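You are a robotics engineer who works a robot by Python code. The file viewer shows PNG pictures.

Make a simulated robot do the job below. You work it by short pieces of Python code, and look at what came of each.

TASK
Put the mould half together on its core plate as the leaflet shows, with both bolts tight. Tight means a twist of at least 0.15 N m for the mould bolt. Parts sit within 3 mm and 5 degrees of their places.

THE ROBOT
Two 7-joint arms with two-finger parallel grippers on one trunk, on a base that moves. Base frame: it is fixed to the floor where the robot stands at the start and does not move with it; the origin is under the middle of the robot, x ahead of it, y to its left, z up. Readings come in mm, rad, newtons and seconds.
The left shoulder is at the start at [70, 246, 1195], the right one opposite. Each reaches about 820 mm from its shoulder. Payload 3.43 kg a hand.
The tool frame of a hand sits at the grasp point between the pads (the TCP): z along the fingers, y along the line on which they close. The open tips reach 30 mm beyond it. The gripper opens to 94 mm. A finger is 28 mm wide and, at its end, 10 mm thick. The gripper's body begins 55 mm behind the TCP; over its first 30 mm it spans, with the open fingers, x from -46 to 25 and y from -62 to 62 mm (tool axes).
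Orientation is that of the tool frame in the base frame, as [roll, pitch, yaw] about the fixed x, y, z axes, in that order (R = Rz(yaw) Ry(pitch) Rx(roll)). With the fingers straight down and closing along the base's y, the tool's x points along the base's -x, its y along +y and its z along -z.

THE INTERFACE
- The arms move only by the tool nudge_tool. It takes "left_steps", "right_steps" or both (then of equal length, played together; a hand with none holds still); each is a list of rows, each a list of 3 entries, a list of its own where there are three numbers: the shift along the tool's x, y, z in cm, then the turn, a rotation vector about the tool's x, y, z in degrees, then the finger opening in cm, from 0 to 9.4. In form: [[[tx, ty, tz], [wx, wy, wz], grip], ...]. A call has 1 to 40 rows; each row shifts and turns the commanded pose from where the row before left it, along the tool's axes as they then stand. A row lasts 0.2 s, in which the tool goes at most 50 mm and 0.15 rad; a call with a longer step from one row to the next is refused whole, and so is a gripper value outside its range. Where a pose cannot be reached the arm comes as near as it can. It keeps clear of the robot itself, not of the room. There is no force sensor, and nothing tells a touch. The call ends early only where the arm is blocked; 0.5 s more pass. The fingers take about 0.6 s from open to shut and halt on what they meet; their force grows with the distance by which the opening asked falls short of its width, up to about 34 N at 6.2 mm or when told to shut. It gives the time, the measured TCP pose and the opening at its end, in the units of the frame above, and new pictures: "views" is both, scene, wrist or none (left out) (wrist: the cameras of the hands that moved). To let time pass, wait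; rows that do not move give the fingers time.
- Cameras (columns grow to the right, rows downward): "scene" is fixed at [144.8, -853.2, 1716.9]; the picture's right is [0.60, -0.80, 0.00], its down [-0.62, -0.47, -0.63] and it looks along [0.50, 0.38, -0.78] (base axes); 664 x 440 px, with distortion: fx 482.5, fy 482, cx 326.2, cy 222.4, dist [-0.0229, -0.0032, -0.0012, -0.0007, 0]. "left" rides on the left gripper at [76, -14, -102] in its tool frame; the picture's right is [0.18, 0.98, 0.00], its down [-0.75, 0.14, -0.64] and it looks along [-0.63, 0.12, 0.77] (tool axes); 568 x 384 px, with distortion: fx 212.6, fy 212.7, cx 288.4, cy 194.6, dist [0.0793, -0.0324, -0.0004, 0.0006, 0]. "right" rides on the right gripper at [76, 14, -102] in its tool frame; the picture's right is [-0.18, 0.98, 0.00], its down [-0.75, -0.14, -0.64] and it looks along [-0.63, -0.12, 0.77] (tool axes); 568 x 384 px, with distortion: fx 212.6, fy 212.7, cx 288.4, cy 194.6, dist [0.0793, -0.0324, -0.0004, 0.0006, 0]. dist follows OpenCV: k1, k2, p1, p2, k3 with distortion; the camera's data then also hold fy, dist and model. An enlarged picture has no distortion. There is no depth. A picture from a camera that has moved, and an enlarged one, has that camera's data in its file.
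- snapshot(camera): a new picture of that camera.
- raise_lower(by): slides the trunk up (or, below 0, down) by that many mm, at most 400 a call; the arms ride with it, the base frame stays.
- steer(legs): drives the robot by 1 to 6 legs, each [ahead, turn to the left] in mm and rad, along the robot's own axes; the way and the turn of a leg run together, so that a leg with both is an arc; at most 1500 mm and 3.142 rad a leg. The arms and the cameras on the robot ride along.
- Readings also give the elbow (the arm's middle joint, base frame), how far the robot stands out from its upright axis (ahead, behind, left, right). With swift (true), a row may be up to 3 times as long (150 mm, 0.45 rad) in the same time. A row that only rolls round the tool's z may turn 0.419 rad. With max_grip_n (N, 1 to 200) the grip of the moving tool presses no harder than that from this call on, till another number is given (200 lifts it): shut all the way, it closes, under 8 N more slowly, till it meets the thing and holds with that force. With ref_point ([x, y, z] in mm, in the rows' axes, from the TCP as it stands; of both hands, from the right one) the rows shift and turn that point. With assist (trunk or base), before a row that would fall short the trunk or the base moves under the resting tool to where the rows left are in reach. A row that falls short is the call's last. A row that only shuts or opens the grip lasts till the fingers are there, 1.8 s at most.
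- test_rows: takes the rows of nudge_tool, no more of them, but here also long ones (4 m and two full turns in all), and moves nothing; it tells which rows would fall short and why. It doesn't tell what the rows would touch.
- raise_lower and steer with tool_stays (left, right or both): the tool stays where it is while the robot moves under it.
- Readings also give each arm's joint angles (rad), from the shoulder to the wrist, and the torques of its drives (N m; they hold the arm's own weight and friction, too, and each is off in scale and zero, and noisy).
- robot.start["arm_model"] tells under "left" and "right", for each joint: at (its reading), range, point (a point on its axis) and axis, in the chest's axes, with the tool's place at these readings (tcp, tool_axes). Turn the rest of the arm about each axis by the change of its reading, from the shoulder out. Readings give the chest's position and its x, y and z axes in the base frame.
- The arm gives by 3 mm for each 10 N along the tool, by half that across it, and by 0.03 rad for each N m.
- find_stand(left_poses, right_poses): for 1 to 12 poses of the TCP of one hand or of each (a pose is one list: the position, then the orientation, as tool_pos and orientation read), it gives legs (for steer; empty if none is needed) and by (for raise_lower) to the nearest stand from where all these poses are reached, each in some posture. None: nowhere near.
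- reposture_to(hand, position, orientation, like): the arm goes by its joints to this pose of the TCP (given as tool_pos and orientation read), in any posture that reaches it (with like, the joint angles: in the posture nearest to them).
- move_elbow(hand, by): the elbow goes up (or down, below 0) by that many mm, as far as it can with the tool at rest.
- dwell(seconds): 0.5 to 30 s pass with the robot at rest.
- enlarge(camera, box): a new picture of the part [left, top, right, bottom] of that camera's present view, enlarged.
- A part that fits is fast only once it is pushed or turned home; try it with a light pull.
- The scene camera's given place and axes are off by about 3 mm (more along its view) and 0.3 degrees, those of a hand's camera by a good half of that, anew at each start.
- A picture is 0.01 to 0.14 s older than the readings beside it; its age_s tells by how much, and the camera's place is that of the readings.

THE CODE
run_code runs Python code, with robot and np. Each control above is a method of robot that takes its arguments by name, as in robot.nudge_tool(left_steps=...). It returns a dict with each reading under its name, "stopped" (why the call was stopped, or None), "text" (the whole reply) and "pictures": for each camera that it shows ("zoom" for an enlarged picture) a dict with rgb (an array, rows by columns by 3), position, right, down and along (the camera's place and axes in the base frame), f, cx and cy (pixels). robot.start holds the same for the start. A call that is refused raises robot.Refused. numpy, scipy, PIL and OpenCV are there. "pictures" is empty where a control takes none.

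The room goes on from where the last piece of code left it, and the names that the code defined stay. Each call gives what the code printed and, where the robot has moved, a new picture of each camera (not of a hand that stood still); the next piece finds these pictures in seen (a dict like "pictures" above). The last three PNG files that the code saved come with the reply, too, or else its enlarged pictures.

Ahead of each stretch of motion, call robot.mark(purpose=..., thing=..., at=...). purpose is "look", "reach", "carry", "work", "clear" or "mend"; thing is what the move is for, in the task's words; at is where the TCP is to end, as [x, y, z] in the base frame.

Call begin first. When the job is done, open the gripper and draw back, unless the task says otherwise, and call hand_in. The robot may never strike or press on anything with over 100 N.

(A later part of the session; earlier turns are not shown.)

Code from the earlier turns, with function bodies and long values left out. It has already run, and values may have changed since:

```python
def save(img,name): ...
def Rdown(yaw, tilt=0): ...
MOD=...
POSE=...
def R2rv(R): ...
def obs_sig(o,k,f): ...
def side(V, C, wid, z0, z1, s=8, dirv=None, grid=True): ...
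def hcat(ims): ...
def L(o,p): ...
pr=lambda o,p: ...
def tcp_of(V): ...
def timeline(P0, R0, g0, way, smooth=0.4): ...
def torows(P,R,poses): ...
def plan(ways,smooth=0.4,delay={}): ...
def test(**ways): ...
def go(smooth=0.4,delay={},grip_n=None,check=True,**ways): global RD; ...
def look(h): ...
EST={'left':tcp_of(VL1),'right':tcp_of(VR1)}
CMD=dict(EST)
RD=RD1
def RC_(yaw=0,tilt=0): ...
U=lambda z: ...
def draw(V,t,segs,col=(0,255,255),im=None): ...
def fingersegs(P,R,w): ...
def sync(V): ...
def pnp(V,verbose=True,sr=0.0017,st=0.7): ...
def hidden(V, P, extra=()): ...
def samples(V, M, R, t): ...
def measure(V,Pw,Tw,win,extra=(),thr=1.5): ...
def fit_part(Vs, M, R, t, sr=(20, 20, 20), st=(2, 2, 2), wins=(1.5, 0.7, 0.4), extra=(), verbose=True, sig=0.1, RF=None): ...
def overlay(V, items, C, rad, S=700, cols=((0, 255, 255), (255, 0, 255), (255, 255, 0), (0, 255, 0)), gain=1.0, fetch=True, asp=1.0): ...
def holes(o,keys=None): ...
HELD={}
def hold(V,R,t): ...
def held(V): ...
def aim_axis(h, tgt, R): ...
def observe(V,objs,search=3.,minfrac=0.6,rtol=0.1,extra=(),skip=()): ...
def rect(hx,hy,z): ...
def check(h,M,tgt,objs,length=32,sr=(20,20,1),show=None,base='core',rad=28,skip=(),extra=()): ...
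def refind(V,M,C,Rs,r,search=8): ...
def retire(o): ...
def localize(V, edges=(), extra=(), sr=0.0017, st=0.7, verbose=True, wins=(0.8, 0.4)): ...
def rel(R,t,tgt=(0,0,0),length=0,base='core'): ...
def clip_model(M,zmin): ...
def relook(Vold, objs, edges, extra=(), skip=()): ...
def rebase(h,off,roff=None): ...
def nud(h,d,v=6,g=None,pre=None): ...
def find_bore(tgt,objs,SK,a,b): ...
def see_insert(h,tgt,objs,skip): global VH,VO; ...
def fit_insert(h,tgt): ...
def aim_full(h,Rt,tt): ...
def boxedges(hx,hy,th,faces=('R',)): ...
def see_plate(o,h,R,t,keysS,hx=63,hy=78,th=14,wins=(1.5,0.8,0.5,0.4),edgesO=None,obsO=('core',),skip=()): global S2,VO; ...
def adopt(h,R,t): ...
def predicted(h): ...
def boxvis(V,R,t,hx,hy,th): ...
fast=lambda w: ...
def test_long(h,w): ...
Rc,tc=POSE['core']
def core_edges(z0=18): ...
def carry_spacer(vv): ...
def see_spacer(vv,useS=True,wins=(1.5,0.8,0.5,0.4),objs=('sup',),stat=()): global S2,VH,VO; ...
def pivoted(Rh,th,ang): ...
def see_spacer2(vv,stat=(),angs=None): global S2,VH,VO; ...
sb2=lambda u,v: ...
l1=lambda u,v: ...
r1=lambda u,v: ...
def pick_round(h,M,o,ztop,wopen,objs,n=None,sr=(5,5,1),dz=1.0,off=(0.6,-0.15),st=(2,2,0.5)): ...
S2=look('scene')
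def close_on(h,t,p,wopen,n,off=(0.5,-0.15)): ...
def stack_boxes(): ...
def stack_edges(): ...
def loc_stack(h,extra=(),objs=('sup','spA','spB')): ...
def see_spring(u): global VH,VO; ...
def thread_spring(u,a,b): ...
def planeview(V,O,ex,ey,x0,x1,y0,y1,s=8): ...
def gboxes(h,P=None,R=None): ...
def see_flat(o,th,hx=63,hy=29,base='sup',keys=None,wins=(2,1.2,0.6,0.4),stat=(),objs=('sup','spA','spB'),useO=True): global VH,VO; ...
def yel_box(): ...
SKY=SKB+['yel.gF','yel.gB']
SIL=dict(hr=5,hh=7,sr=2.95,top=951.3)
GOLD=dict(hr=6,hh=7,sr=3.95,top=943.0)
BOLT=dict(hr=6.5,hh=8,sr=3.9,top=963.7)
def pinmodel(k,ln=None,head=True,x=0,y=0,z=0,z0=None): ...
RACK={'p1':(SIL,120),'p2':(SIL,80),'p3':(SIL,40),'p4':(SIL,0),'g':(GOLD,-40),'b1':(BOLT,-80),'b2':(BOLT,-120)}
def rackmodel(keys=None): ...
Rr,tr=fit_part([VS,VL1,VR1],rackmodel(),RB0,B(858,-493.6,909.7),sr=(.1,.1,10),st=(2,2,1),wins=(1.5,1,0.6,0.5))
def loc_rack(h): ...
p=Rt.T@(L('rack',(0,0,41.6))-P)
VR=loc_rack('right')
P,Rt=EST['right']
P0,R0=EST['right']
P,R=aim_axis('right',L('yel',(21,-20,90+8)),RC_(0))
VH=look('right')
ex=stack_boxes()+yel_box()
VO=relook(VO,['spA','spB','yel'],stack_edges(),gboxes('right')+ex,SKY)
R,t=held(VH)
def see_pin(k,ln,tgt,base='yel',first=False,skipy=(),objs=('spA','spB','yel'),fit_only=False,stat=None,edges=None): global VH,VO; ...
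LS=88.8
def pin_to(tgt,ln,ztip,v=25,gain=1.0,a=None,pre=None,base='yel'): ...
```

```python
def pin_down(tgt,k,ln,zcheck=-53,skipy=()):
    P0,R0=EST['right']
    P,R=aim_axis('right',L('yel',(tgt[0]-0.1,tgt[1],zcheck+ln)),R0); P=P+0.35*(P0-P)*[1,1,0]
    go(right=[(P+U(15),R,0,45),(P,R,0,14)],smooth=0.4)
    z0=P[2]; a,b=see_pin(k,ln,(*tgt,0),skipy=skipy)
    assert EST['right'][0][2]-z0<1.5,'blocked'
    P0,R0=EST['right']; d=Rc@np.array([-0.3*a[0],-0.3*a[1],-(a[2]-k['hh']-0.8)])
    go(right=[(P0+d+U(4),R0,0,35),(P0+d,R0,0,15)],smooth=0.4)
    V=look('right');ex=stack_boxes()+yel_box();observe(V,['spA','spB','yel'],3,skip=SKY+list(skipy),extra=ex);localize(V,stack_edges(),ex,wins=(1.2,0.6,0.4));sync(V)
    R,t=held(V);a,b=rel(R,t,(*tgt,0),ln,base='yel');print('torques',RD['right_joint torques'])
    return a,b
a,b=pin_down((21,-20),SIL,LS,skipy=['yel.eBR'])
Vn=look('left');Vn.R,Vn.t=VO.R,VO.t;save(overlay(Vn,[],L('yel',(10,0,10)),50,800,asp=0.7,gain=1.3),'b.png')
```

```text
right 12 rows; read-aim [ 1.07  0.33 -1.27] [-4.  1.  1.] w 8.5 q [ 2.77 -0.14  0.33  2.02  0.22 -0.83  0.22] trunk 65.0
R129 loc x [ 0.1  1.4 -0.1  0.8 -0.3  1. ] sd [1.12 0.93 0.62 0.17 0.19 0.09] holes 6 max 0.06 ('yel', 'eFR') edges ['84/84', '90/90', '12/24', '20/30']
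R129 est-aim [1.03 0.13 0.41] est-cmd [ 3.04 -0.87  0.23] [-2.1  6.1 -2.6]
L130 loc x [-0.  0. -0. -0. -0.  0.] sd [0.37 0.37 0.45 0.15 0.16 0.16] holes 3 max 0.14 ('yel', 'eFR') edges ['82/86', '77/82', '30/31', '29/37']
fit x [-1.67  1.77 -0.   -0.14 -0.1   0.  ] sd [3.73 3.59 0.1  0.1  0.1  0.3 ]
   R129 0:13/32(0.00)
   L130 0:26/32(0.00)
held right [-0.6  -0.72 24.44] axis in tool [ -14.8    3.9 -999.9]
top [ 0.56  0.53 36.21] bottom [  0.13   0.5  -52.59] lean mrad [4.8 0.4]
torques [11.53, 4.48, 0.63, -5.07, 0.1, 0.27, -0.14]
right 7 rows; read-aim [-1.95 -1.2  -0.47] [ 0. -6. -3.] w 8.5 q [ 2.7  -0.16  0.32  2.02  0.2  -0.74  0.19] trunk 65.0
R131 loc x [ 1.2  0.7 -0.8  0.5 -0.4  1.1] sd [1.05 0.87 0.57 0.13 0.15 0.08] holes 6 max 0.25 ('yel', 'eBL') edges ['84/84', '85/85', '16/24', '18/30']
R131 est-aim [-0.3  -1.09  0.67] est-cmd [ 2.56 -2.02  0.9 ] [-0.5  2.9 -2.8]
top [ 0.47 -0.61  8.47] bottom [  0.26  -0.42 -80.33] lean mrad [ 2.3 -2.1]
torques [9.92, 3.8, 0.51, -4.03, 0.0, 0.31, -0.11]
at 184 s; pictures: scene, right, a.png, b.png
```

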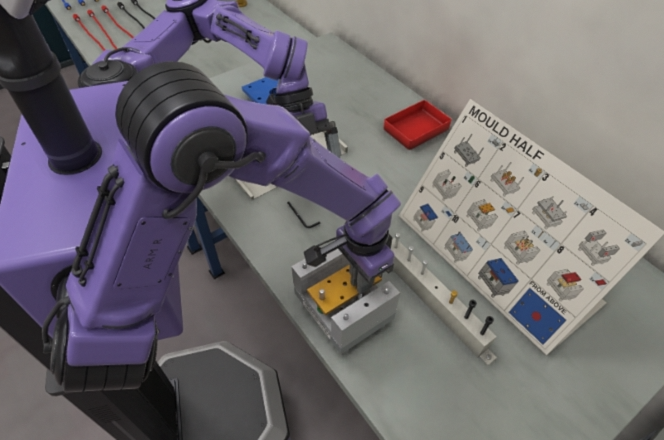

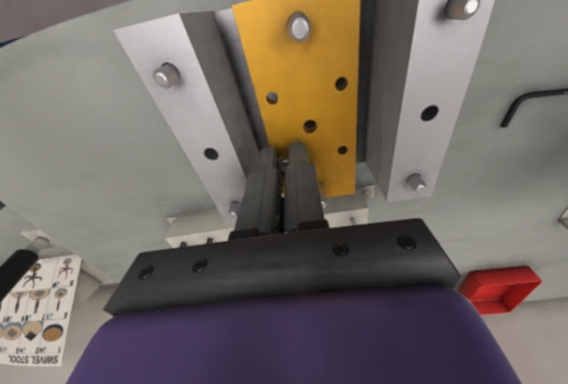

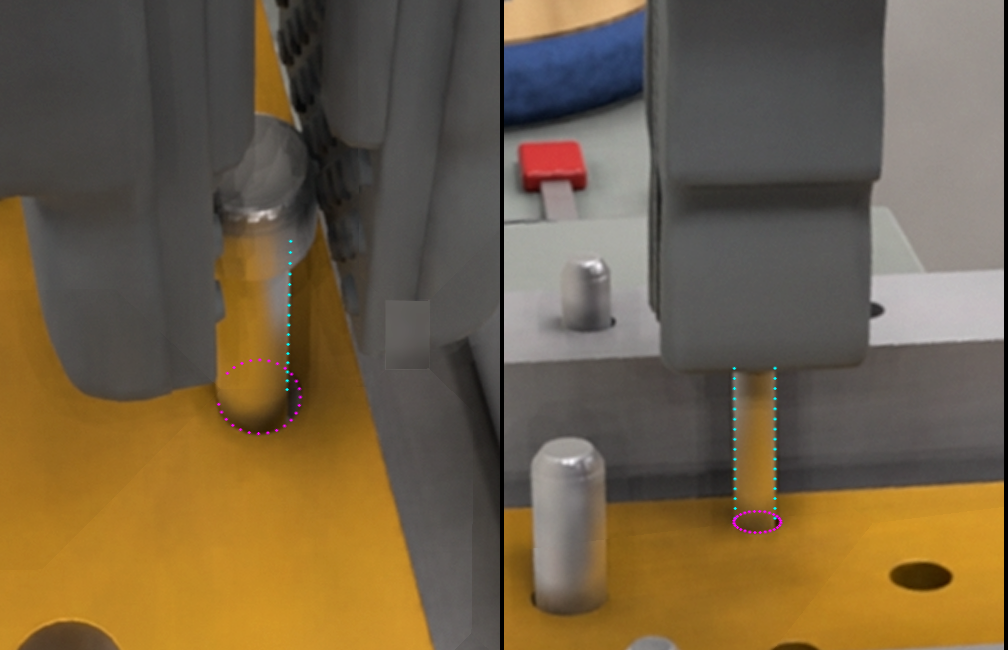

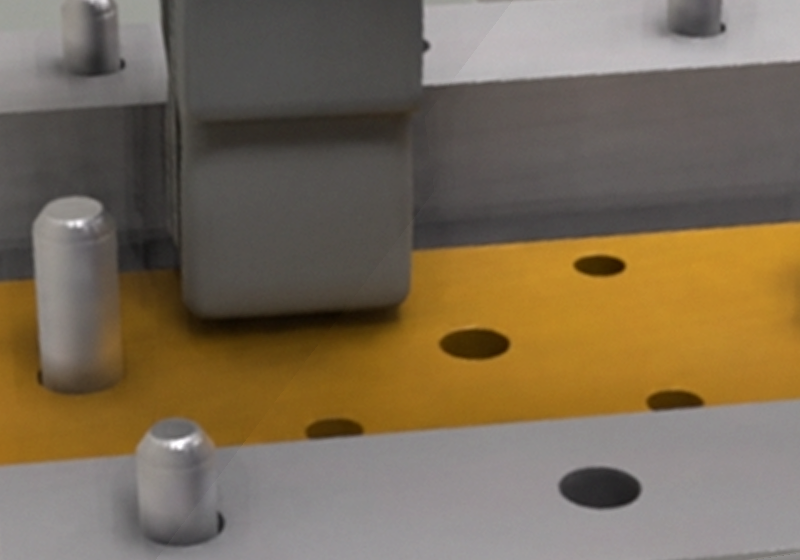

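```python
def release_and_reach(dz,key):
    P0,R0=EST['right']
    go(right=[(P0-U(dz),R0,0,6,0.1),(P0-U(dz),R0,17,20,0.3)],smooth=0.2)
    rebase('right',(1.2,-0.9,-2.0),(-2,3,0))
    k,y=RACK[key]; P0,R0=EST['right']
    Rg=RC_(0); Pg=L('rack',(0.3,y+0.6,k['top']-909.7+(24.2 if k is not BOLT else 23.5)))
    robot.mark(purpose='reach',thing='bolt' if k is BOLT else 'ejector pin',at=list(map(float,Pg)))
    go(right=[(P0+U(12),R0,17,70),(P0+U(62),Rg,22,160),(Pg*[1,1,0]+U(P0[2]+58),Rg,22+2*(k['hr']-5),220),(Pg+U(12),None,None,120),(Pg,None,None,50)])
    V=loc_rack('right'); P,Rt=EST['right'];p=Rt.T@(L('rack',(0,y,k['top']-909.7))-P);print('head in tool',p)
    return p
def check_heads(tg):
    global VO
    VO=relook(VO,['spA','spB','yel'],stack_edges(),gboxes('right')+stack_boxes()+yel_box(),SKY+['yel.'+k for k in tg])
    Ry_,ty=POSE['yel']; it=[]
    for key in tg:
        k=GOLD if key=='c' else SIL; p=MOD['yel'][key][0]; M=pinmodel(k)[1:]
        R,t=fit_part(VO,M,Ry_,L('yel',(p[0],p[1],7)),sr=(.1,.1,.1),st=(0.5,0.3,2),wins=(2,1,0.6),verbose=False,extra=stack_boxes()); print(key,'head top',Ry_.T@(t-ty)); it.append((M,R,t))
    im=overlay(VO,[],L('yel',(0,0,5)),50,900,asp=0.6,gain=1.3);save(im,'b.png')
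p=release_and_reach(1.3,'p3');check_heads(['eBR'])
```

```text
right 5 rows; read-aim [-0.44  0.89 -2.14] [-1. -3. -0.] w 19.6 q [ 2.69 -0.16  0.32  2.02  0.19 -0.73  0.18] trunk 65.0
right 12 rows; read-aim [-0.01  1.64  2.34] [-2. -3.  3.] w 22.6 q [ 2.24 -0.2   0.26  1.32  0.18 -1.06  0.3 ] trunk 65.0
R133 loc x [ 0.8  1.4 -0.6  0.1 -0.5 -0.6] sd [1.18 0.79 0.49 0.18 0.15 0.13] holes 0 max 0.00  edges ['399/493']
R133 est-aim [0.14 0.86 1.59] est-cmd [ 1.27 -0.09 -0.67] [-2.7  1.8  5.5]
head in tool [ 0.19 -1.46 25.79]
L134 loc x [-0.1 -0.1  0.   0.1  0.1  0. ] sd [0.35 0.37 0.44 0.14 0.15 0.16] holes 4 max 0.32 ('yel', 'c') edges ['83/86', '105/108', '25/30', '29/40']
eBR head top [ 21.31 -19.99   7.28]
at 188 s; pictures: scene, right, b.png
```

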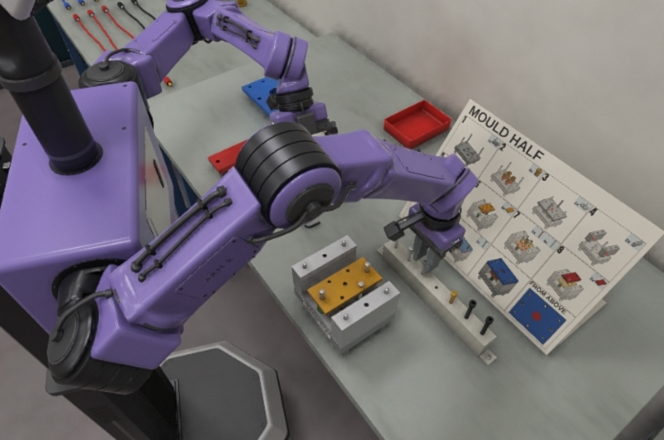

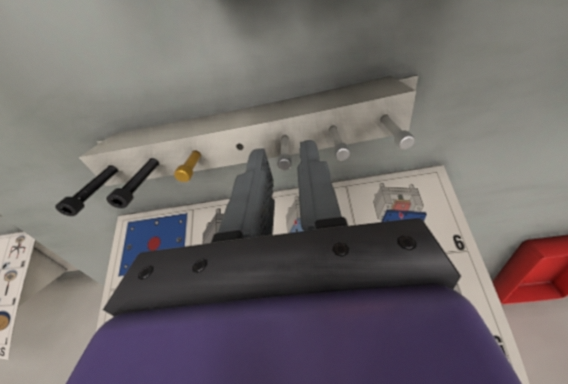

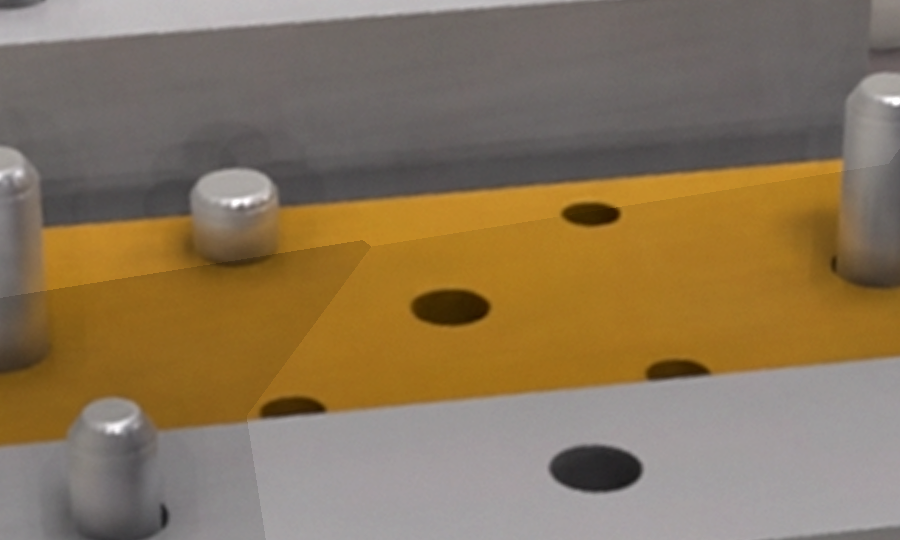

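```python
DONE=['eBR']
def refit_yel():
    global S2
    S2=look('scene'); keys=[k for k in('eFL','eBL','eBR','eFR','c') if k not in DONE]
    R,t=fit_part(S2,holes('yel',keys)+[rect(63,29,0)[i] for i in(1,2,3)],*POSE['yel'],sr=(.01,.01,4),st=(0.4,0.4,.01),wins=(1,0.5),verbose=False)
    print('yellow moved',Rc.T@(t-POSE['yel'][1]),(R2rv(R@POSE['yel'][0].T)*1000).round(1),'now vs support',POSE['sup'][0].T@(t-POSE['sup'][1])); POSE['yel']=(R,t)
def take_pin(p,key,tgt,ln):
    k,y=RACK[key]
    P,Rt=EST['right']; Pg=P+Rt@np.array([p[0]-0.3,(p[1]+0.6)*0.9,p[2]-24.3])
    go(right=[(Pg,Rt,2*k['hr']+4,20),(Pg,None,0,20,0.6)],smooth=0.2,grip_n=200)
    V=loc_rack('right');hold(V,POSE['rack'][0],L('rack',(0,y,k['top']-909.7)))
    assert 2*k['hr']-4<RD['right_width']<2*k['hr']+1.5
    del RACK[key]
    rebase('right',(2.3,-1.2,-0.3),(-0.5,3,-2.5))
    P0,R0=EST['right']
    HELD['right']=(HELD['right'][0],np.array([HELD['right'][1][0],-0.6,HELD['right'][1][2]]))
    P,R=aim_axis('right',L('yel',(*tgt,ln+8)),RC_(0))
    robot.mark(purpose='carry',thing='ejector pin',at=list(map(float,P-U(ln))))
    go(right=[(P0+U(20),R0,0,60),(P0+U(90),R0,0,130),(P0+U(P[2]-P0[2]+38)+0.15*(P-P0)*[1,1,0],R,0,170),(P+U(38),R,0,170),(P,R,0,60)])
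    return see_pin(k,ln,(*tgt,0),first=True,skipy=['yel.'+d for d in DONE])
refit_yel()
a,b=take_pin(p,'p3',(21,20),LS)
```

```text
yellow moved [-0.03 -0.31  0.  ] [ 0.  -0.  -0.8] now vs support [ 0.2  -0.24 41.04]
right 5 rows; read-aim [ 0.49 -0.15  1.24] [-1. -1. -3.] w 8.2 q [ 2.24 -0.2   0.26  1.32  0.18 -1.06  0.3 ] trunk 65.0
R136 loc x [ 0.2  1.3 -1.1  0.5 -0.4 -0.5] sd [1.22 0.89 0.54 0.19 0.18 0.14] holes 0 max 0.00  edges ['344/461']
R136 est-aim [ 0.05 -0.53  1.01] est-cmd [ 1.33 -0.63  0.34] [-2.3  1.4  4.5]
held right [ 0.52 -0.21 25.31] axis in tool [   -1.6     0.3 -1000. ]
right 16 rows; read-aim [-0.51 -0.28  0.87] [-1. -1.  3.] w 8.5 q [ 2.87 -0.07  0.47  1.96  0.2  -1.06  0.45] trunk 65.0
R137 loc x [ 0.1  0.3 -0.5  0.7 -0.1  0.6] sd [1.23 1.05 0.67 0.27 0.27 0.14] holes 6 max 0.12 ('yel', 'eBL') edges ['89/89', '100/110', '24/32', '18/32']
R137 est-aim [ 0.9  -0.37  1.2 ] est-cmd [ 3.8  -1.22  1.2 ] [-1.2  2.1  1.5]
L138 loc x [-0.  -0.   0.   0.1 -0.  -0. ] sd [0.36 0.37 0.44 0.15 0.16 0.17] holes 5 max 0.18 ('yel', 'c') edges ['82/85', '102/104', '27/30', '30/37']
fit x [-0.55 14.59 -0.    0.42 -0.06  1.06] sd [1.16 1.08 0.1  0.05 0.07 0.06]
   R137 0:45/60(-0.01)
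   L138 0:55/60(-0.02) 1:12/12(0.01)
held right [ 0.1  -0.66 24.25] axis in tool [ -16.2    0.8 -999.9]
top [ 1.42 -0.15 99.06] bottom [ 0.08  0.04 10.27] lean mrad [15.1 -2.1]
torques [10.48, 4.0, 0.91, -5.86, -0.09, 0.05, -0.13]
at 193 s; pictures: scene, right, a.png
```

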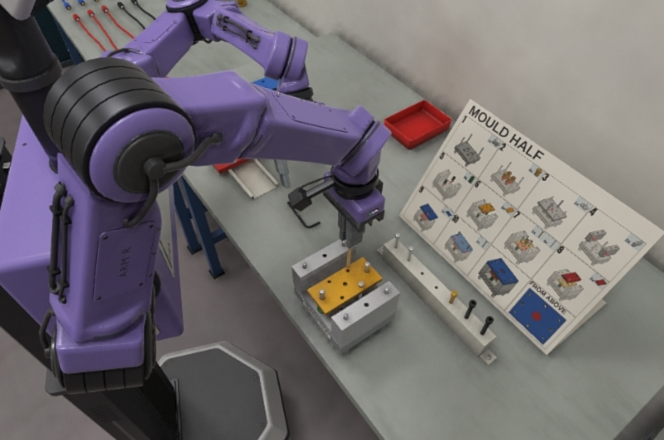

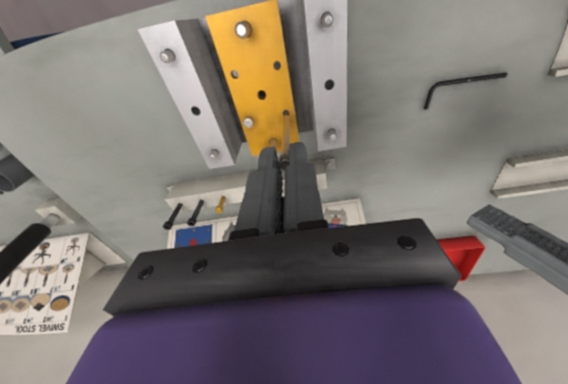

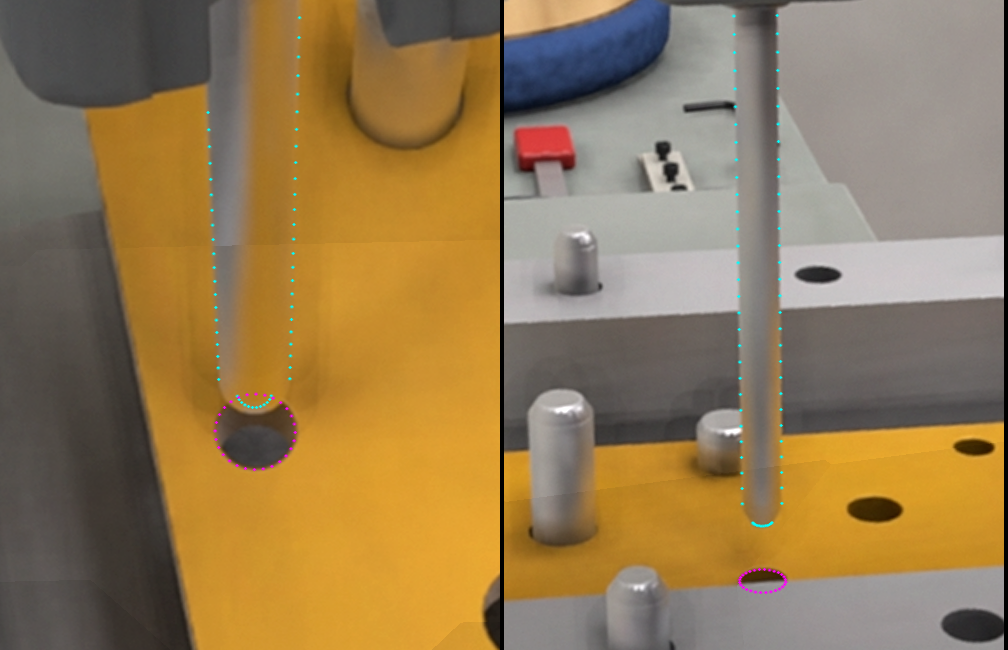

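```python
def insert_pin(k,ln,tgt,key,zcheck=-53):
    pin_to(tgt,ln,-4,12,pre=4); sk=['yel.'+d for d in DONE+[key]]
    a,b=see_pin(k,ln,(*tgt,0),skipy=sk)
    assert b[2]<-2.8 and np.hypot(*b[:2])<1.1,'not entered'
    a,b=pin_down(tgt,k,ln,zcheck,skipy=sk); assert a[2]<k['hh']+2.5
    DONE.append(key); return a
a=insert_pin(SIL,LS,(21,20),'eBL')
p=release_and_reach(a[2]-7.2,'g');check_heads(DONE);refit_yel()
```

```text
right 8 rows; read-aim [ 0.71 -0.23 -1.27] [1. 1. 1.] w 8.5 q [ 2.85 -0.07  0.47  1.99  0.18 -0.99  0.43] trunk 65.0
R139 loc x [ 1.3 -1.4 -0.2 -0.4 -0.2  0.4] sd [1.2  1.04 0.66 0.25 0.24 0.14] holes 5 max 0.08 ('yel', 'eFL') edges ['90/90', '110/110', '25/29', '16/20']
R139 est-aim [-0.95 -0.14 -0.87] est-cmd [ 2.82 -1.38  0.33] [0.3 5.2 2.1]
L140 loc x [ 0.  -0.1  0.1  0.   0.1 -0.1] sd [0.36 0.37 0.44 0.15 0.16 0.16] holes 5 max 0.18 ('yel', 'c') edges ['83/86', '101/104', '27/31', '31/39']
fit x [  1.79 -10.43  -0.    -0.1   -0.04   0.  ] sd [1.2  1.29 0.1  0.06 0.07 0.3 ]
   R139 0:46/60(0.01)
   L140 0:52/60(-0.01)
held right [ 0.2  -0.7  24.25] axis in tool [   -5.8    -0.9 -1000. ]
top [-1.04 -0.46 83.93] bottom [-0.55  0.01 -4.87] lean mrad [-5.4 -5.3]
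torques [10.63, 4.23, 1.05, -5.72, -0.06, 0.1, -0.12]
right 12 rows; read-aim [ 0.85  0.33 -0.17] [ -0. -10.   0.] w 8.5 q [ 2.75 -0.13  0.45  2.01  0.13 -0.83  0.39] trunk 65.0
R141 loc x [ 1.7  0.5 -0.1  0.  -0.1  1.1] sd [1.09 0.96 0.59 0.18 0.17 0.11] holes 5 max 0.12 ('yel', 'c') edges ['89/89', '110/110', '28/32', '11/20']
R141 est-aim [ 0.07 -0.22  0.66] est-cmd [ 2.63 -1.59  0.98] [ 1.3 -1.9  2. ]
L142 loc x [-0.  0. -0.  0.  0.  0.] sd [0.37 0.38 0.45 0.15 0.16 0.17] holes 3 max 0.13 ('yel', 'c') edges ['79/86', '74/77', '28/32', '32/39']
fit x [ 1.17  3.67  0.   -0.05  0.    0.  ] sd [3.83 3.67 0.1  0.11 0.1  0.3 ]
   R141 0:13/32(-0.00)
   L142 0:24/32(0.01)
held right [ 0.26 -0.7  24.25] axis in tool [   -9.4    -2.1 -1000. ]
top [-0.28 -0.24 36.45] bottom [ -0.17   0.42 -52.34] lean mrad [-1.2 -7.5]
torques [11.05, 4.32, 1.19, -5.59, -0.07, 0.07, -0.15]
right 7 rows; read-aim [ 1.18  0.81 -0.47] [-8.  5.  1.] w 8.2 q [ 2.69 -0.17  0.44  2.01  0.1  -0.76  0.37] trunk 65.0
R143 loc x [ 1.2  1.   1.7 -0.5 -0.3  1.2] sd [0.98 0.91 0.53 0.14 0.13 0.1 ] holes 5 max 0.24 ('yel', 'eFL') edges ['89/89', '110/110', '24/31', '12/20']
R143 est-aim [0.12 0.96 0.98] est-cmd [ 2.8  -0.59  1.96] [-4.1  3.4  3.1]
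top [-0.51  0.7   8.78] bottom [ -0.7    0.76 -80.02] lean mrad [ 2.1 -0.7]
torques [9.14, 3.45, 1.18, -3.93, 0.08, -0.06, 0.0]
right 5 rows; read-aim [-0.33 -0.25 -1.06] [ 3. -4.  0.] w 16.8 q [ 2.68 -0.16  0.44  2.01  0.1  -0.74  0.36] trunk 65.0
right 14 rows; read-aim [2.01 1.18 1.43] [3. 3. 4.] w 23.9 q [ 2.16 -0.04  0.23  1.24  0.1  -1.11  0.22] trunk 65.0
R144 loc x [ 0.3  1.   0.4  0.5 -0.5  0.3] sd [1.33 0.84 0.49 0.18 0.18 0.11] holes 0 max 0.00  edges ['342/385']
R144 est-aim [2.22 0.33 1.86] est-cmd [ 3.33 -0.63 -0.07] [1.8 6.9 4.5]
head in tool [ 2.17 -1.67 26.07]
L145 loc x [ 0.  -0.2  0.  -0.1 -0.   0. ] sd [0.36 0.37 0.44 0.15 0.16 0.17] holes 4 max 0.28 ('yel', 'c') edges ['82/84', '101/105', '25/32', '34/40']
eBR head top [ 21.17 -19.99   7.24]
eBL head top [20.55 20.    8.4 ]
yellow moved [ 0.05 -0.24  0.  ] [ 0.  -0.  -0.1] now vs support [ 0.25 -0.48 41.04]
at 203 s; pictures: scene, right, a.png, b.png
```

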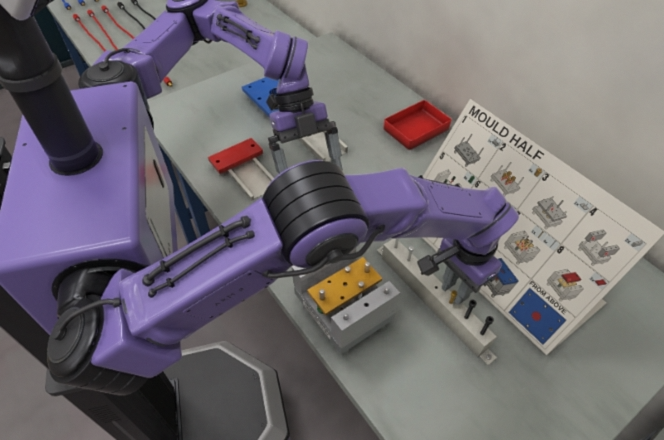

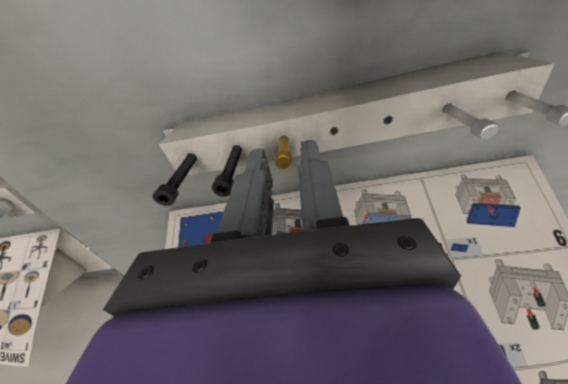

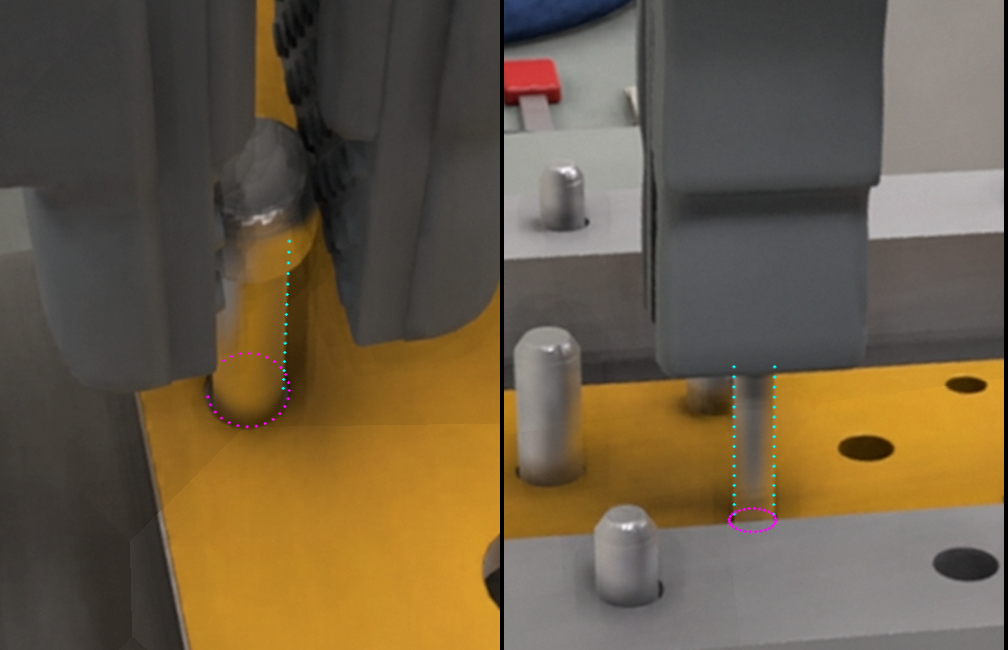

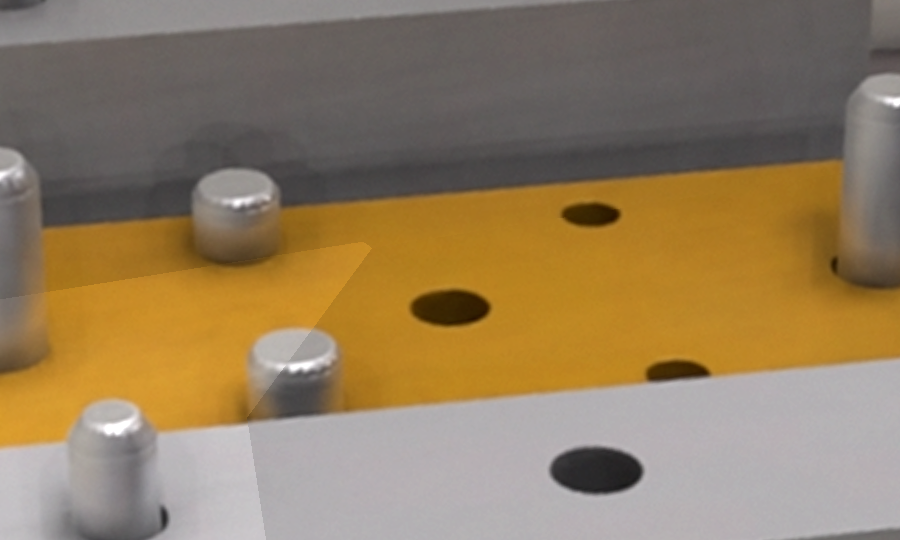

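```python
Ry_,ty=POSE['yel'];it=[]
for key in DONE:
    pp=MOD['yel'][key][0]; M=pinmodel(SIL)[1:]
    R,t=fit_part([VO,S2],M,Ry_,L('yel',(pp[0],pp[1],7.3)),sr=(.1,.1,.1),st=(0.5,0.5,2),wins=(1.2,0.8,0.6),extra=stack_boxes()); print(key,'head top',Ry_.T@(t-ty)); it.append((M,R,t))
save(hcat([overlay(VO,it,L('yel',(21,0,5)),28,700,gain=1.3),overlay(S2,it,L('yel',(21,0,5)),32,700,gain=1.1)]),'b.png')
```

```text
fit x [-0.    0.   -0.    0.12  0.43  0.04] sd [0.1  0.1  0.1  0.08 0.11 0.1 ]
   L145 0:8/8(-0.04) 1:19/20(0.08) 2:0/18(0.75)
   S146 0:5/8(-0.02) 1:13/20(0.03) 2:12/18(0.07)
eBR head top [ 21.12 -19.57   7.34]
fit x [-0.    0.    0.   -0.67 -0.18  0.82] sd [0.1  0.1  0.1  0.09 0.11 0.11]
   L145 0:6/8(-0.08) 1:3/20(0.08) 2:17/18(0.04)
   S146 0:3/8(-0.24) 1:19/20(0.10) 2:7/18(0.19)
eBL head top [20.33 19.82  8.12]
at 203 s; pictures: b.png
```

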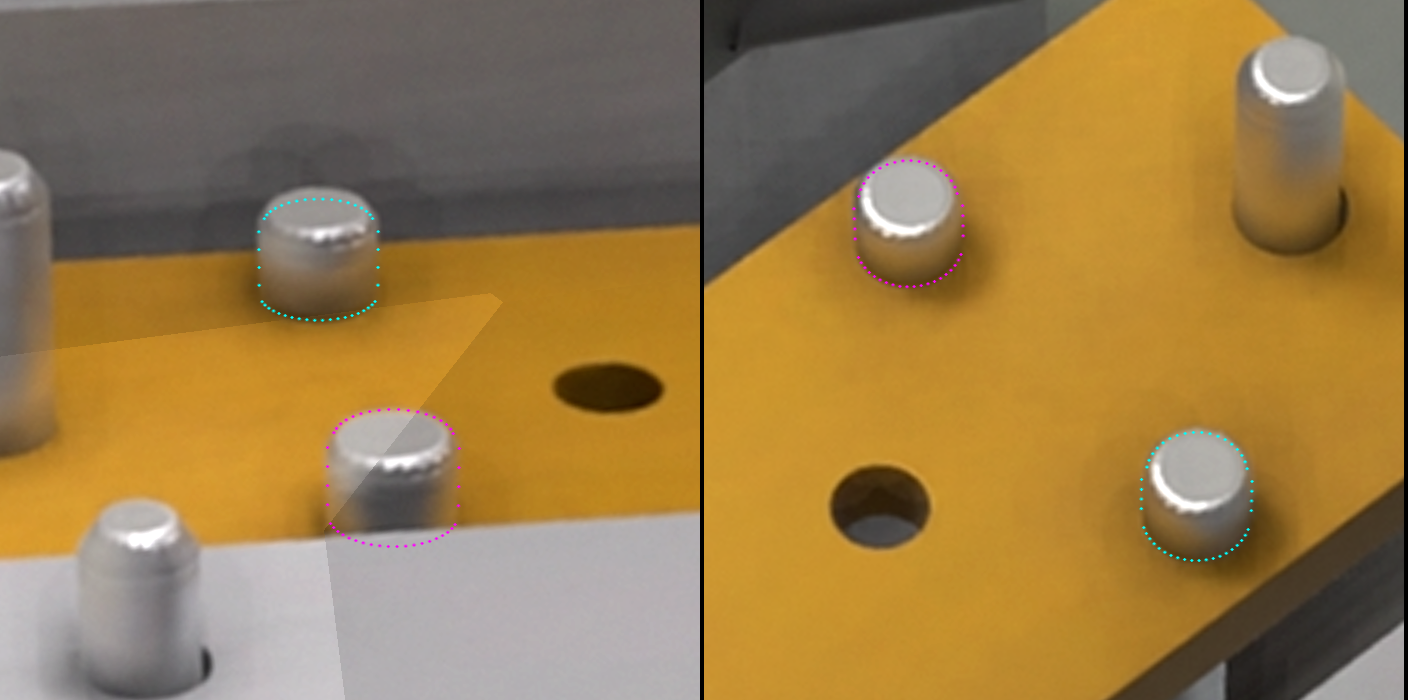

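```python
SIL['hh']=8;GOLD['hh']=8;LG=80.5
def pin_down(tgt,k,ln,zcheck=-53,skipy=()):
    P0,R0=EST['right']
    P,R=aim_axis('right',L('yel',(tgt[0]-0.1,tgt[1]+0.25,zcheck+ln)),R0); P=P+0.35*(P0-P)*[1,1,0]
    go(right=[(P+U(18),R,0,45),(P,R,0,14)],smooth=0.4)
    z0=P[2]; a,b=see_pin(k,ln,(*tgt,0),skipy=skipy)
    assert EST['right'][0][2]-z0<1.5,'blocked'
    P0,R0=EST['right']; d=Rc@np.array([-0.3*a[0],-0.3*a[1],-(a[2]-k['hh']-0.2)])
    go(right=[(P0+d+U(4),R0,0,35),(P0+d,R0,0,15)],smooth=0.4)
    V=look('right');ex=stack_boxes()+yel_box();observe(V,['spA','spB','yel'],3,skip=SKY+list(skipy),extra=ex);localize(V,stack_edges(),ex,wins=(1.2,0.6,0.4));sync(V)
    R,t=held(V);a,b=rel(R,t,(*tgt,0),ln,base='yel');print('torques',RD['right_joint torques'])
    return a,b
def release_and_reach(key):
    P0,R0=EST['right']; g=RD['right_width']+9
    go(right=[(P0,R0,g,20,0.3)],smooth=0.2)
    rebase('right',(1.8,-0.4,-0.5),(-1,3,3))
    k,y=RACK[key]; P0,R0=EST['right']
    Rg=RC_(0); Pg=L('rack',(0.3,y+0.6,k['top']-909.7+23.7))
    robot.mark(purpose='reach',thing='ejector pin',at=list(map(float,Pg)))
    go(right=[(P0+U(12),R0,g,70),(P0+U(62),Rg,22,160),(Pg*[1,1,0]+U(P0[2]+58),Rg,22+2*(k['hr']-5),220),(Pg+U(12),None,None,120),(Pg,None,None,50)])
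    V=loc_rack('right'); P,Rt=EST['right'];p=Rt.T@(L('rack',(0,y,k['top']-909.7))-P);print('head in tool',p)
    return p
def check_heads(tg):
    global VO
    VO=relook(VO,['spA','spB','yel'],stack_edges(),gboxes('right')+stack_boxes()+yel_box(),SKY+['yel.'+k for k in tg])
    Ry_,ty=POSE['yel']; it=[]
    for key in tg:
        k=GOLD if key=='c' else SIL; p=MOD['yel'][key][0]; M=pinmodel(k)[1:]
        R,t=fit_part(VO,M,Ry_,L('yel',(p[0],p[1],8)),sr=(.1,.1,.1),st=(0.5,0.3,2),wins=(1.5,1,0.6),verbose=False,extra=stack_boxes()); print(key,'head top',Ry_.T@(t-ty)); it.append((M,R,t))
    im=overlay(VO,[],L('yel',(0,0,5)),50,900,asp=0.6,gain=1.3);save(im,'b.png')
a,b=take_pin(p+[0,0,0.4],'g',(0,0),LG)
```

```text
right 5 rows; read-aim [-0.62  0.78  2.43] [-2. -4.  0.] w 10.1 q [ 2.17 -0.04  0.22  1.25  0.1  -1.1   0.22] trunk 65.0
R147 loc x [-0.4  0.7 -1.   1.5 -0.5  0.1] sd [1.31 0.9  0.45 0.17 0.2  0.11] holes 0 max 0.00  edges ['314/361']
R147 est-aim [ 0.68 -0.31  1.86] est-cmd [ 4.   -0.95  1.8 ] [-1.6  3.2  5.6]
held right [ 1.15 -0.57 25.76] axis in tool [    0.3     0.4 -1000. ]
right 17 rows; read-aim [ 0.13 -2.18 -0.5 ] [1. 0. 5.] w 10.5 q [ 2.9  -0.03  0.43  2.05  0.17 -1.01  0.39] trunk 65.0
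R148 loc x [ 0.2 -0.2  0.7  0.9  0.   0.6] sd [1.21 0.99 0.65 0.24 0.26 0.14] holes 5 max 0.11 ('yel', 'eFL') edges ['110/110', '97/97', '24/31', '11/20']
R148 est-aim [ 0.65 -1.73 -0.01] est-cmd [ 3.71 -2.58 -0.04] [0.7 4.2 1.7]
L149 loc x [ 0.   0.1  0.1  0.1 -0.1 -0.1] sd [0.36 0.37 0.44 0.15 0.16 0.16] holes 5 max 0.19 ('yel', 'c') edges ['82/84', '100/103', '26/30', '35/38']
fit x [ -0.06 -19.32   0.    -0.82  -0.09   1.12] sd [1.39 1.41 0.1  0.07 0.08 0.06]
   R148 0:48/60(-0.00)
   L149 0:55/60(-0.02) 1:12/12(0.01)
held right [ 1.97 -0.68 24.64] axis in tool [  19.6    0.5 -999.8]
top [ 0.31 -1.51 89.61] bottom [ 1.62 -1.2   9.12] lean mrad [-16.2  -3.9]
torques [10.14, 3.22, 1.04, -5.64, -0.07, 0.08, -0.1]
at 208 s; pictures: scene, right, a.png
```

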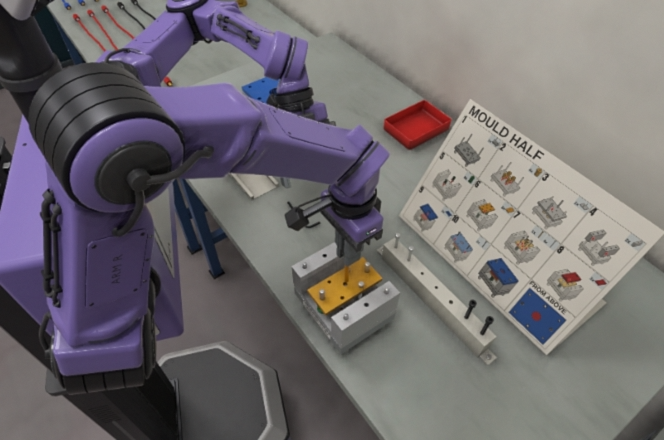

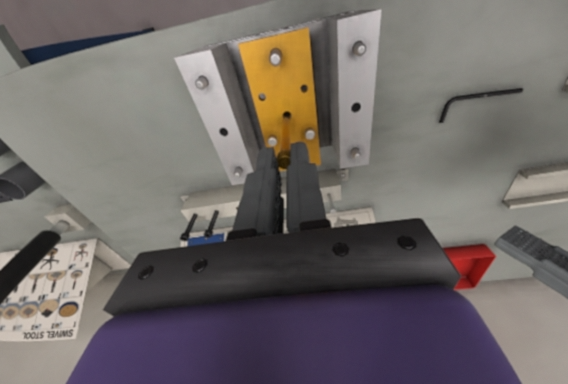

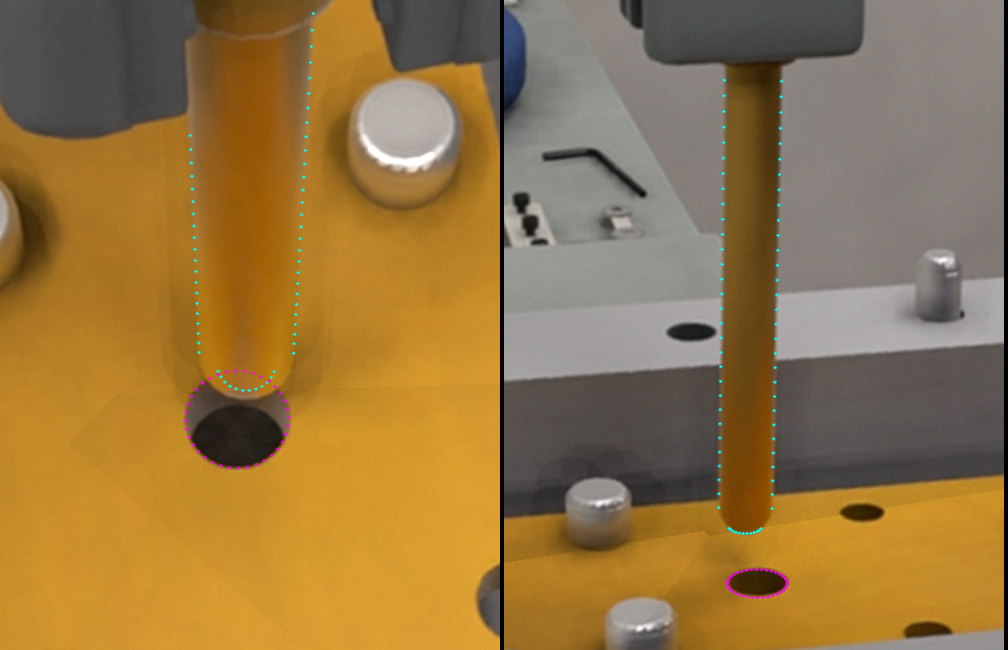

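```python
def insert_pin(k,ln,tgt,key,zcheck=-53,base=(2.8,-1.2)):
    e=Rc.T@np.r_[(EST['right'][0]-CMD['right'][0])[:2]-np.array(base),0]*0.4
    pin_to((tgt[0]+e[0],tgt[1]+e[1]),ln,-4,12,pre=4); sk=['yel.'+d for d in DONE+[key]]
    a,b=see_pin(k,ln,(*tgt,0),skipy=sk)
    assert b[2]<-2.8 and np.hypot(*b[:2])<1.1,'not entered'
    a,b=pin_down(tgt,k,ln,zcheck,skipy=sk); assert a[2]<k['hh']+2
    DONE.append(key); return a
a=insert_pin(GOLD,LG,(0,0),'c',-60)
p=release_and_reach('p2');check_heads(DONE);refit_yel()
```

```text
right 7 rows; read-aim [ 0.4   0.64 -0.84] [-3. -7. -0.] w 10.5 q [ 2.87 -0.05  0.43  2.05  0.17 -0.98  0.39] trunk 65.0
R150 loc x [ 1.  -0.7 -0.  -0.3  0.   1.2] sd [1.2  1.   0.64 0.22 0.25 0.13] holes 4 max 0.09 ('yel', 'eFR') edges ['110/110', '94/94', '24/32', '8/20']
R150 est-aim [-0.86  1.04  0.47] est-cmd [ 2.79 -1.53  0.43] [-3.3  0.1  1.5]
L151 loc x [-0.1 -0.1  0.  -0.1 -0.  -0. ] sd [0.35 0.36 0.44 0.14 0.15 0.16] holes 4 max 0.20 ('yel', 'eFL') edges ['82/85', '100/102', '27/31', '30/39']
fit x [-1.95  0.47 -0.   -0.01  0.18  0.  ] sd [1.35 1.38 0.1  0.06 0.07 0.3 ]
   R150 0:44/60(-0.00)
   L151 0:51/60(-0.00)
held right [ 1.98 -0.5  24.64] axis in tool [  19.1    2.5 -999.8]
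top [-0.51  0.42 76.97] bottom [-0.26  0.31 -3.53] lean mrad [-3.1  1.4]
torques [10.16, 3.41, 1.09, -5.7, -0.07, 0.08, -0.12]
right 13 rows; read-aim [-0.02 -0.69 -0.04] [-1.  0. -0.] w 10.5 q [ 2.74 -0.1   0.41  2.07  0.11 -0.8   0.34] trunk 65.0
R152 loc x [ 0.1  1.   0.7 -0.2  0.6  0.2] sd [1.24 0.99 0.66 0.17 0.18 0.11] holes 4 max 0.33 ('yel', 'eFR') edges ['95/95', '87/87', '25/31', '10/20']
R152 est-aim [-0.45  0.16  0.33] est-cmd [ 2.34 -1.56  0.77] [-2.2  0.1  1.8]
L153 loc x [-0.   0.1 -0.1  0.1 -0.  -0. ] sd [0.37 0.38 0.45 0.15 0.16 0.17] holes 2 max 0.46 ('yel', 'eFL') edges ['80/86', '76/81', '24/30', '30/40']
fit x [-0.3  -0.03 -0.   -0.03 -0.01  0.  ] sd [4.78 4.77 0.1  0.12 0.13 0.3 ]
   R152 0:2/10(-0.01)
   L153 0:4/10(-0.01)
held right [ 2.01 -0.51 24.64] axis in tool [  19.2    2.8 -999.8]
top [-0.82  0.42 20.83] bottom [ -0.98   0.73 -59.66] lean mrad [ 1.9 -3.8]
torques [10.88, 3.74, 1.35, -5.15, 0.11, -0.15, -0.03]
right 5 rows; read-aim [1.03 1.05 0.46] [0. 4. 1.] w 10.5 q [ 2.71 -0.11  0.4   2.06  0.1  -0.77  0.33] trunk 65.0
R154 loc x [-0.6  0.5  0.9  0.2 -0.4  0.4] sd [1.24 0.98 0.63 0.16 0.17 0.1 ] holes 4 max 0.39 ('yel', 'eFR') edges ['87/87', '83/83', '21/28', '8/20']
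R154 est-aim [ 0.55 -0.05  0.75] est-cmd [ 2.89 -1.64  1.51] [-2.1  2.8  1.9]
top [-0.12  0.44  8.95] bottom [ -0.48   0.68 -71.55] lean mrad [ 4.5 -3. ]
torques [11.11, 4.23, 0.68, -5.23, 0.03, 0.03, -0.09]
right 3 rows; read-aim [ 1.69 -0.29 -0.28] [0. 1. 0.] w 19.2 q [ 2.71 -0.11  0.4   2.06  0.1  -0.77  0.33] trunk 65.0
right 13 rows; read-aim [ 1.94 -0.33 -0.26] [ 2.  3. -7.] w 22.2 q [ 2.23 -0.21  0.36  1.31  0.09 -1.08  0.45] trunk 65.0
R155 loc x [-0.8  0.7 -0.8  0.4 -0.5  0.4] sd [1.22 0.92 0.44 0.2  0.15 0.19] holes 0 max 0.00  edges ['303/349']
R155 est-aim [ 1.27 -1.79 -0.41] est-cmd [ 3.15 -1.75 -1.32] [-0.4  5.7 -2.6]
head in tool [ 2.    0.68 23.3 ]
L156 loc x [-0.1 -0.1  0.  -0.1  0.1 -0.1] sd [0.35 0.37 0.43 0.14 0.16 0.16] holes 4 max 0.52 ('yel', 'eFL') edges ['81/86', '107/109', '25/30', '30/40']
eBR head top [ 20.95 -20.     8.  ]
eBL head top [20.71 20.01  8.12]
c head top [ 0.06 -0.    8.26]
yellow moved [-0.36  0.17 -0.  ] [ 0.  -0.  -0.5] now vs support [-0.11 -0.32 41.04]
at 218 s; pictures: scene, right, a.png, b.png
```

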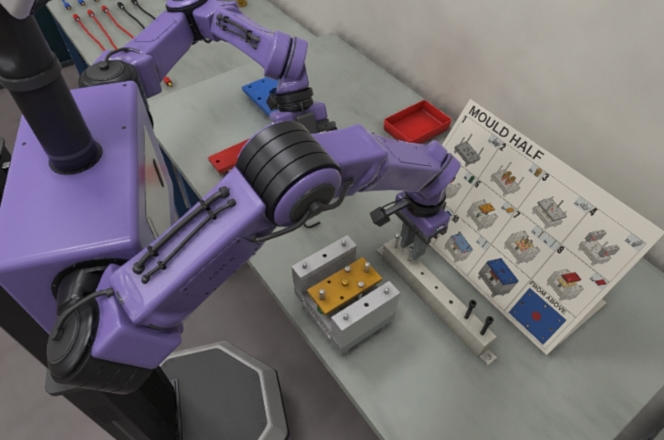

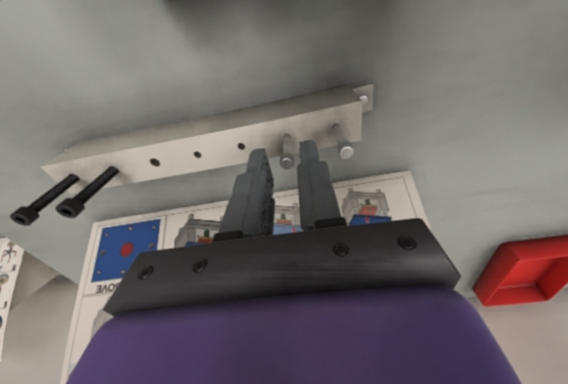

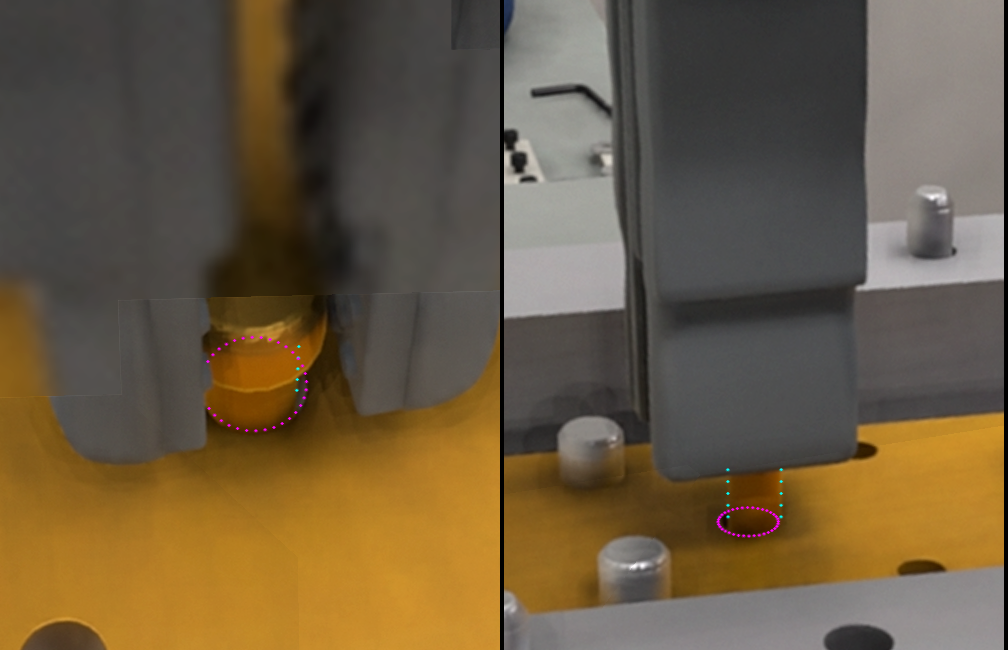

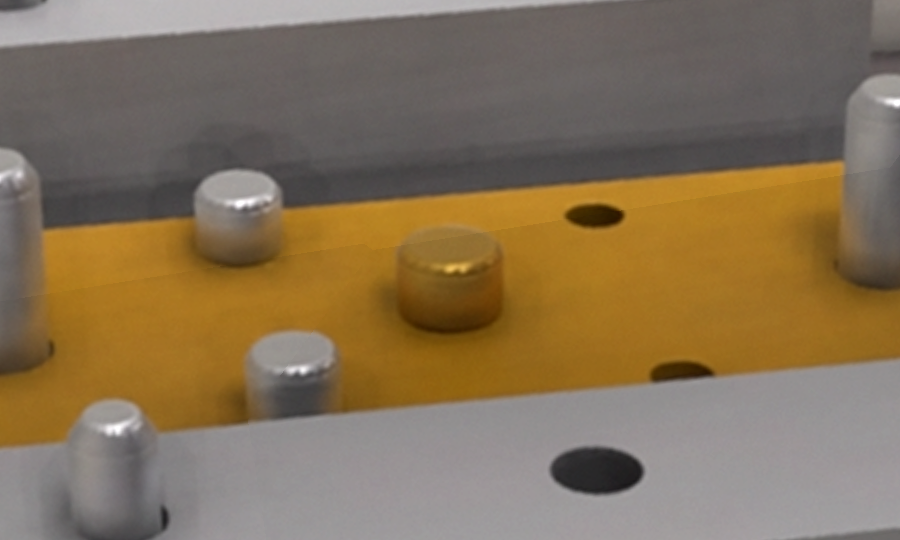

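```python
import inspect
robot.mark(purpose='reach',thing='ejector pin',at=list(map(float,EST['right'][0])))
a,b=take_pin(p,'p2',(-21,-20),LS)
```

```text
right 5 rows; read-aim [-0.9  -0.38  0.54] [-0. -6.  1.] w 8.2 q [ 2.24 -0.21  0.36  1.33  0.09 -1.06  0.44] trunk 65.0
R158 loc x [ 0.4  0.3  0.   1.  -0.4 -0.4] sd [1.23 1.06 0.48 0.21 0.19 0.2 ] holes 0 max 0.00  edges ['256/302']
R158 est-aim [-0.1  -0.68  0.33] est-cmd [ 3.05 -2.43 -0.98] [ 0.7  0.7 -2.4]
held right [ 0.53  0.14 24.62] axis in tool [   -1.6     2.4 -1000. ]
right 17 rows; read-aim [-1.26 -1.14 -1.5 ] [ 0. -0.  4.] w 8.7 q [ 2.88  0.23  0.49  2.14 -0.12 -1.07  0.62] trunk 65.0
R159 loc x [-0.2 -0.3  0.3  1.1  0.   1. ] sd [1.2  1.07 0.65 0.23 0.3  0.15] holes 4 max 0.06 ('spB', 'M') edges ['110/110', '65/65', '18/23', '7/20']
R159 est-aim [-1.54 -1.1  -0.06] est-cmd [ 1.2  -1.79  0.16] [0.6 3.3 1. ]
L160 loc x [ 0.3 -0.   0.  -0.1 -0.1 -0.2] sd [0.35 0.36 0.44 0.14 0.16 0.16] holes 3 max 0.20 ('yel', 'eFR') edges ['82/86', '104/105', '25/31', '34/40']
fit x [  1.58 -52.67  -0.    -1.61  -0.1    1.15] sd [1.17 1.18 0.1  0.06 0.07 0.05]
   R159 0:48/60(0.01)
   L160 0:46/60(-0.00) 1:12/12(-0.01)
held right [ 2.13 -0.69 23.47] axis in tool [  51.     1.  -998.7]
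top [-2.73 -1.61 97.89] bottom [ 1.75 -1.1   9.2 ] lean mrad [-50.4  -5.8]
torques [10.5, 1.76, 3.32, -5.52, -0.03, -0.01, -0.02]
at 224 s; pictures: scene, right, a.png
```

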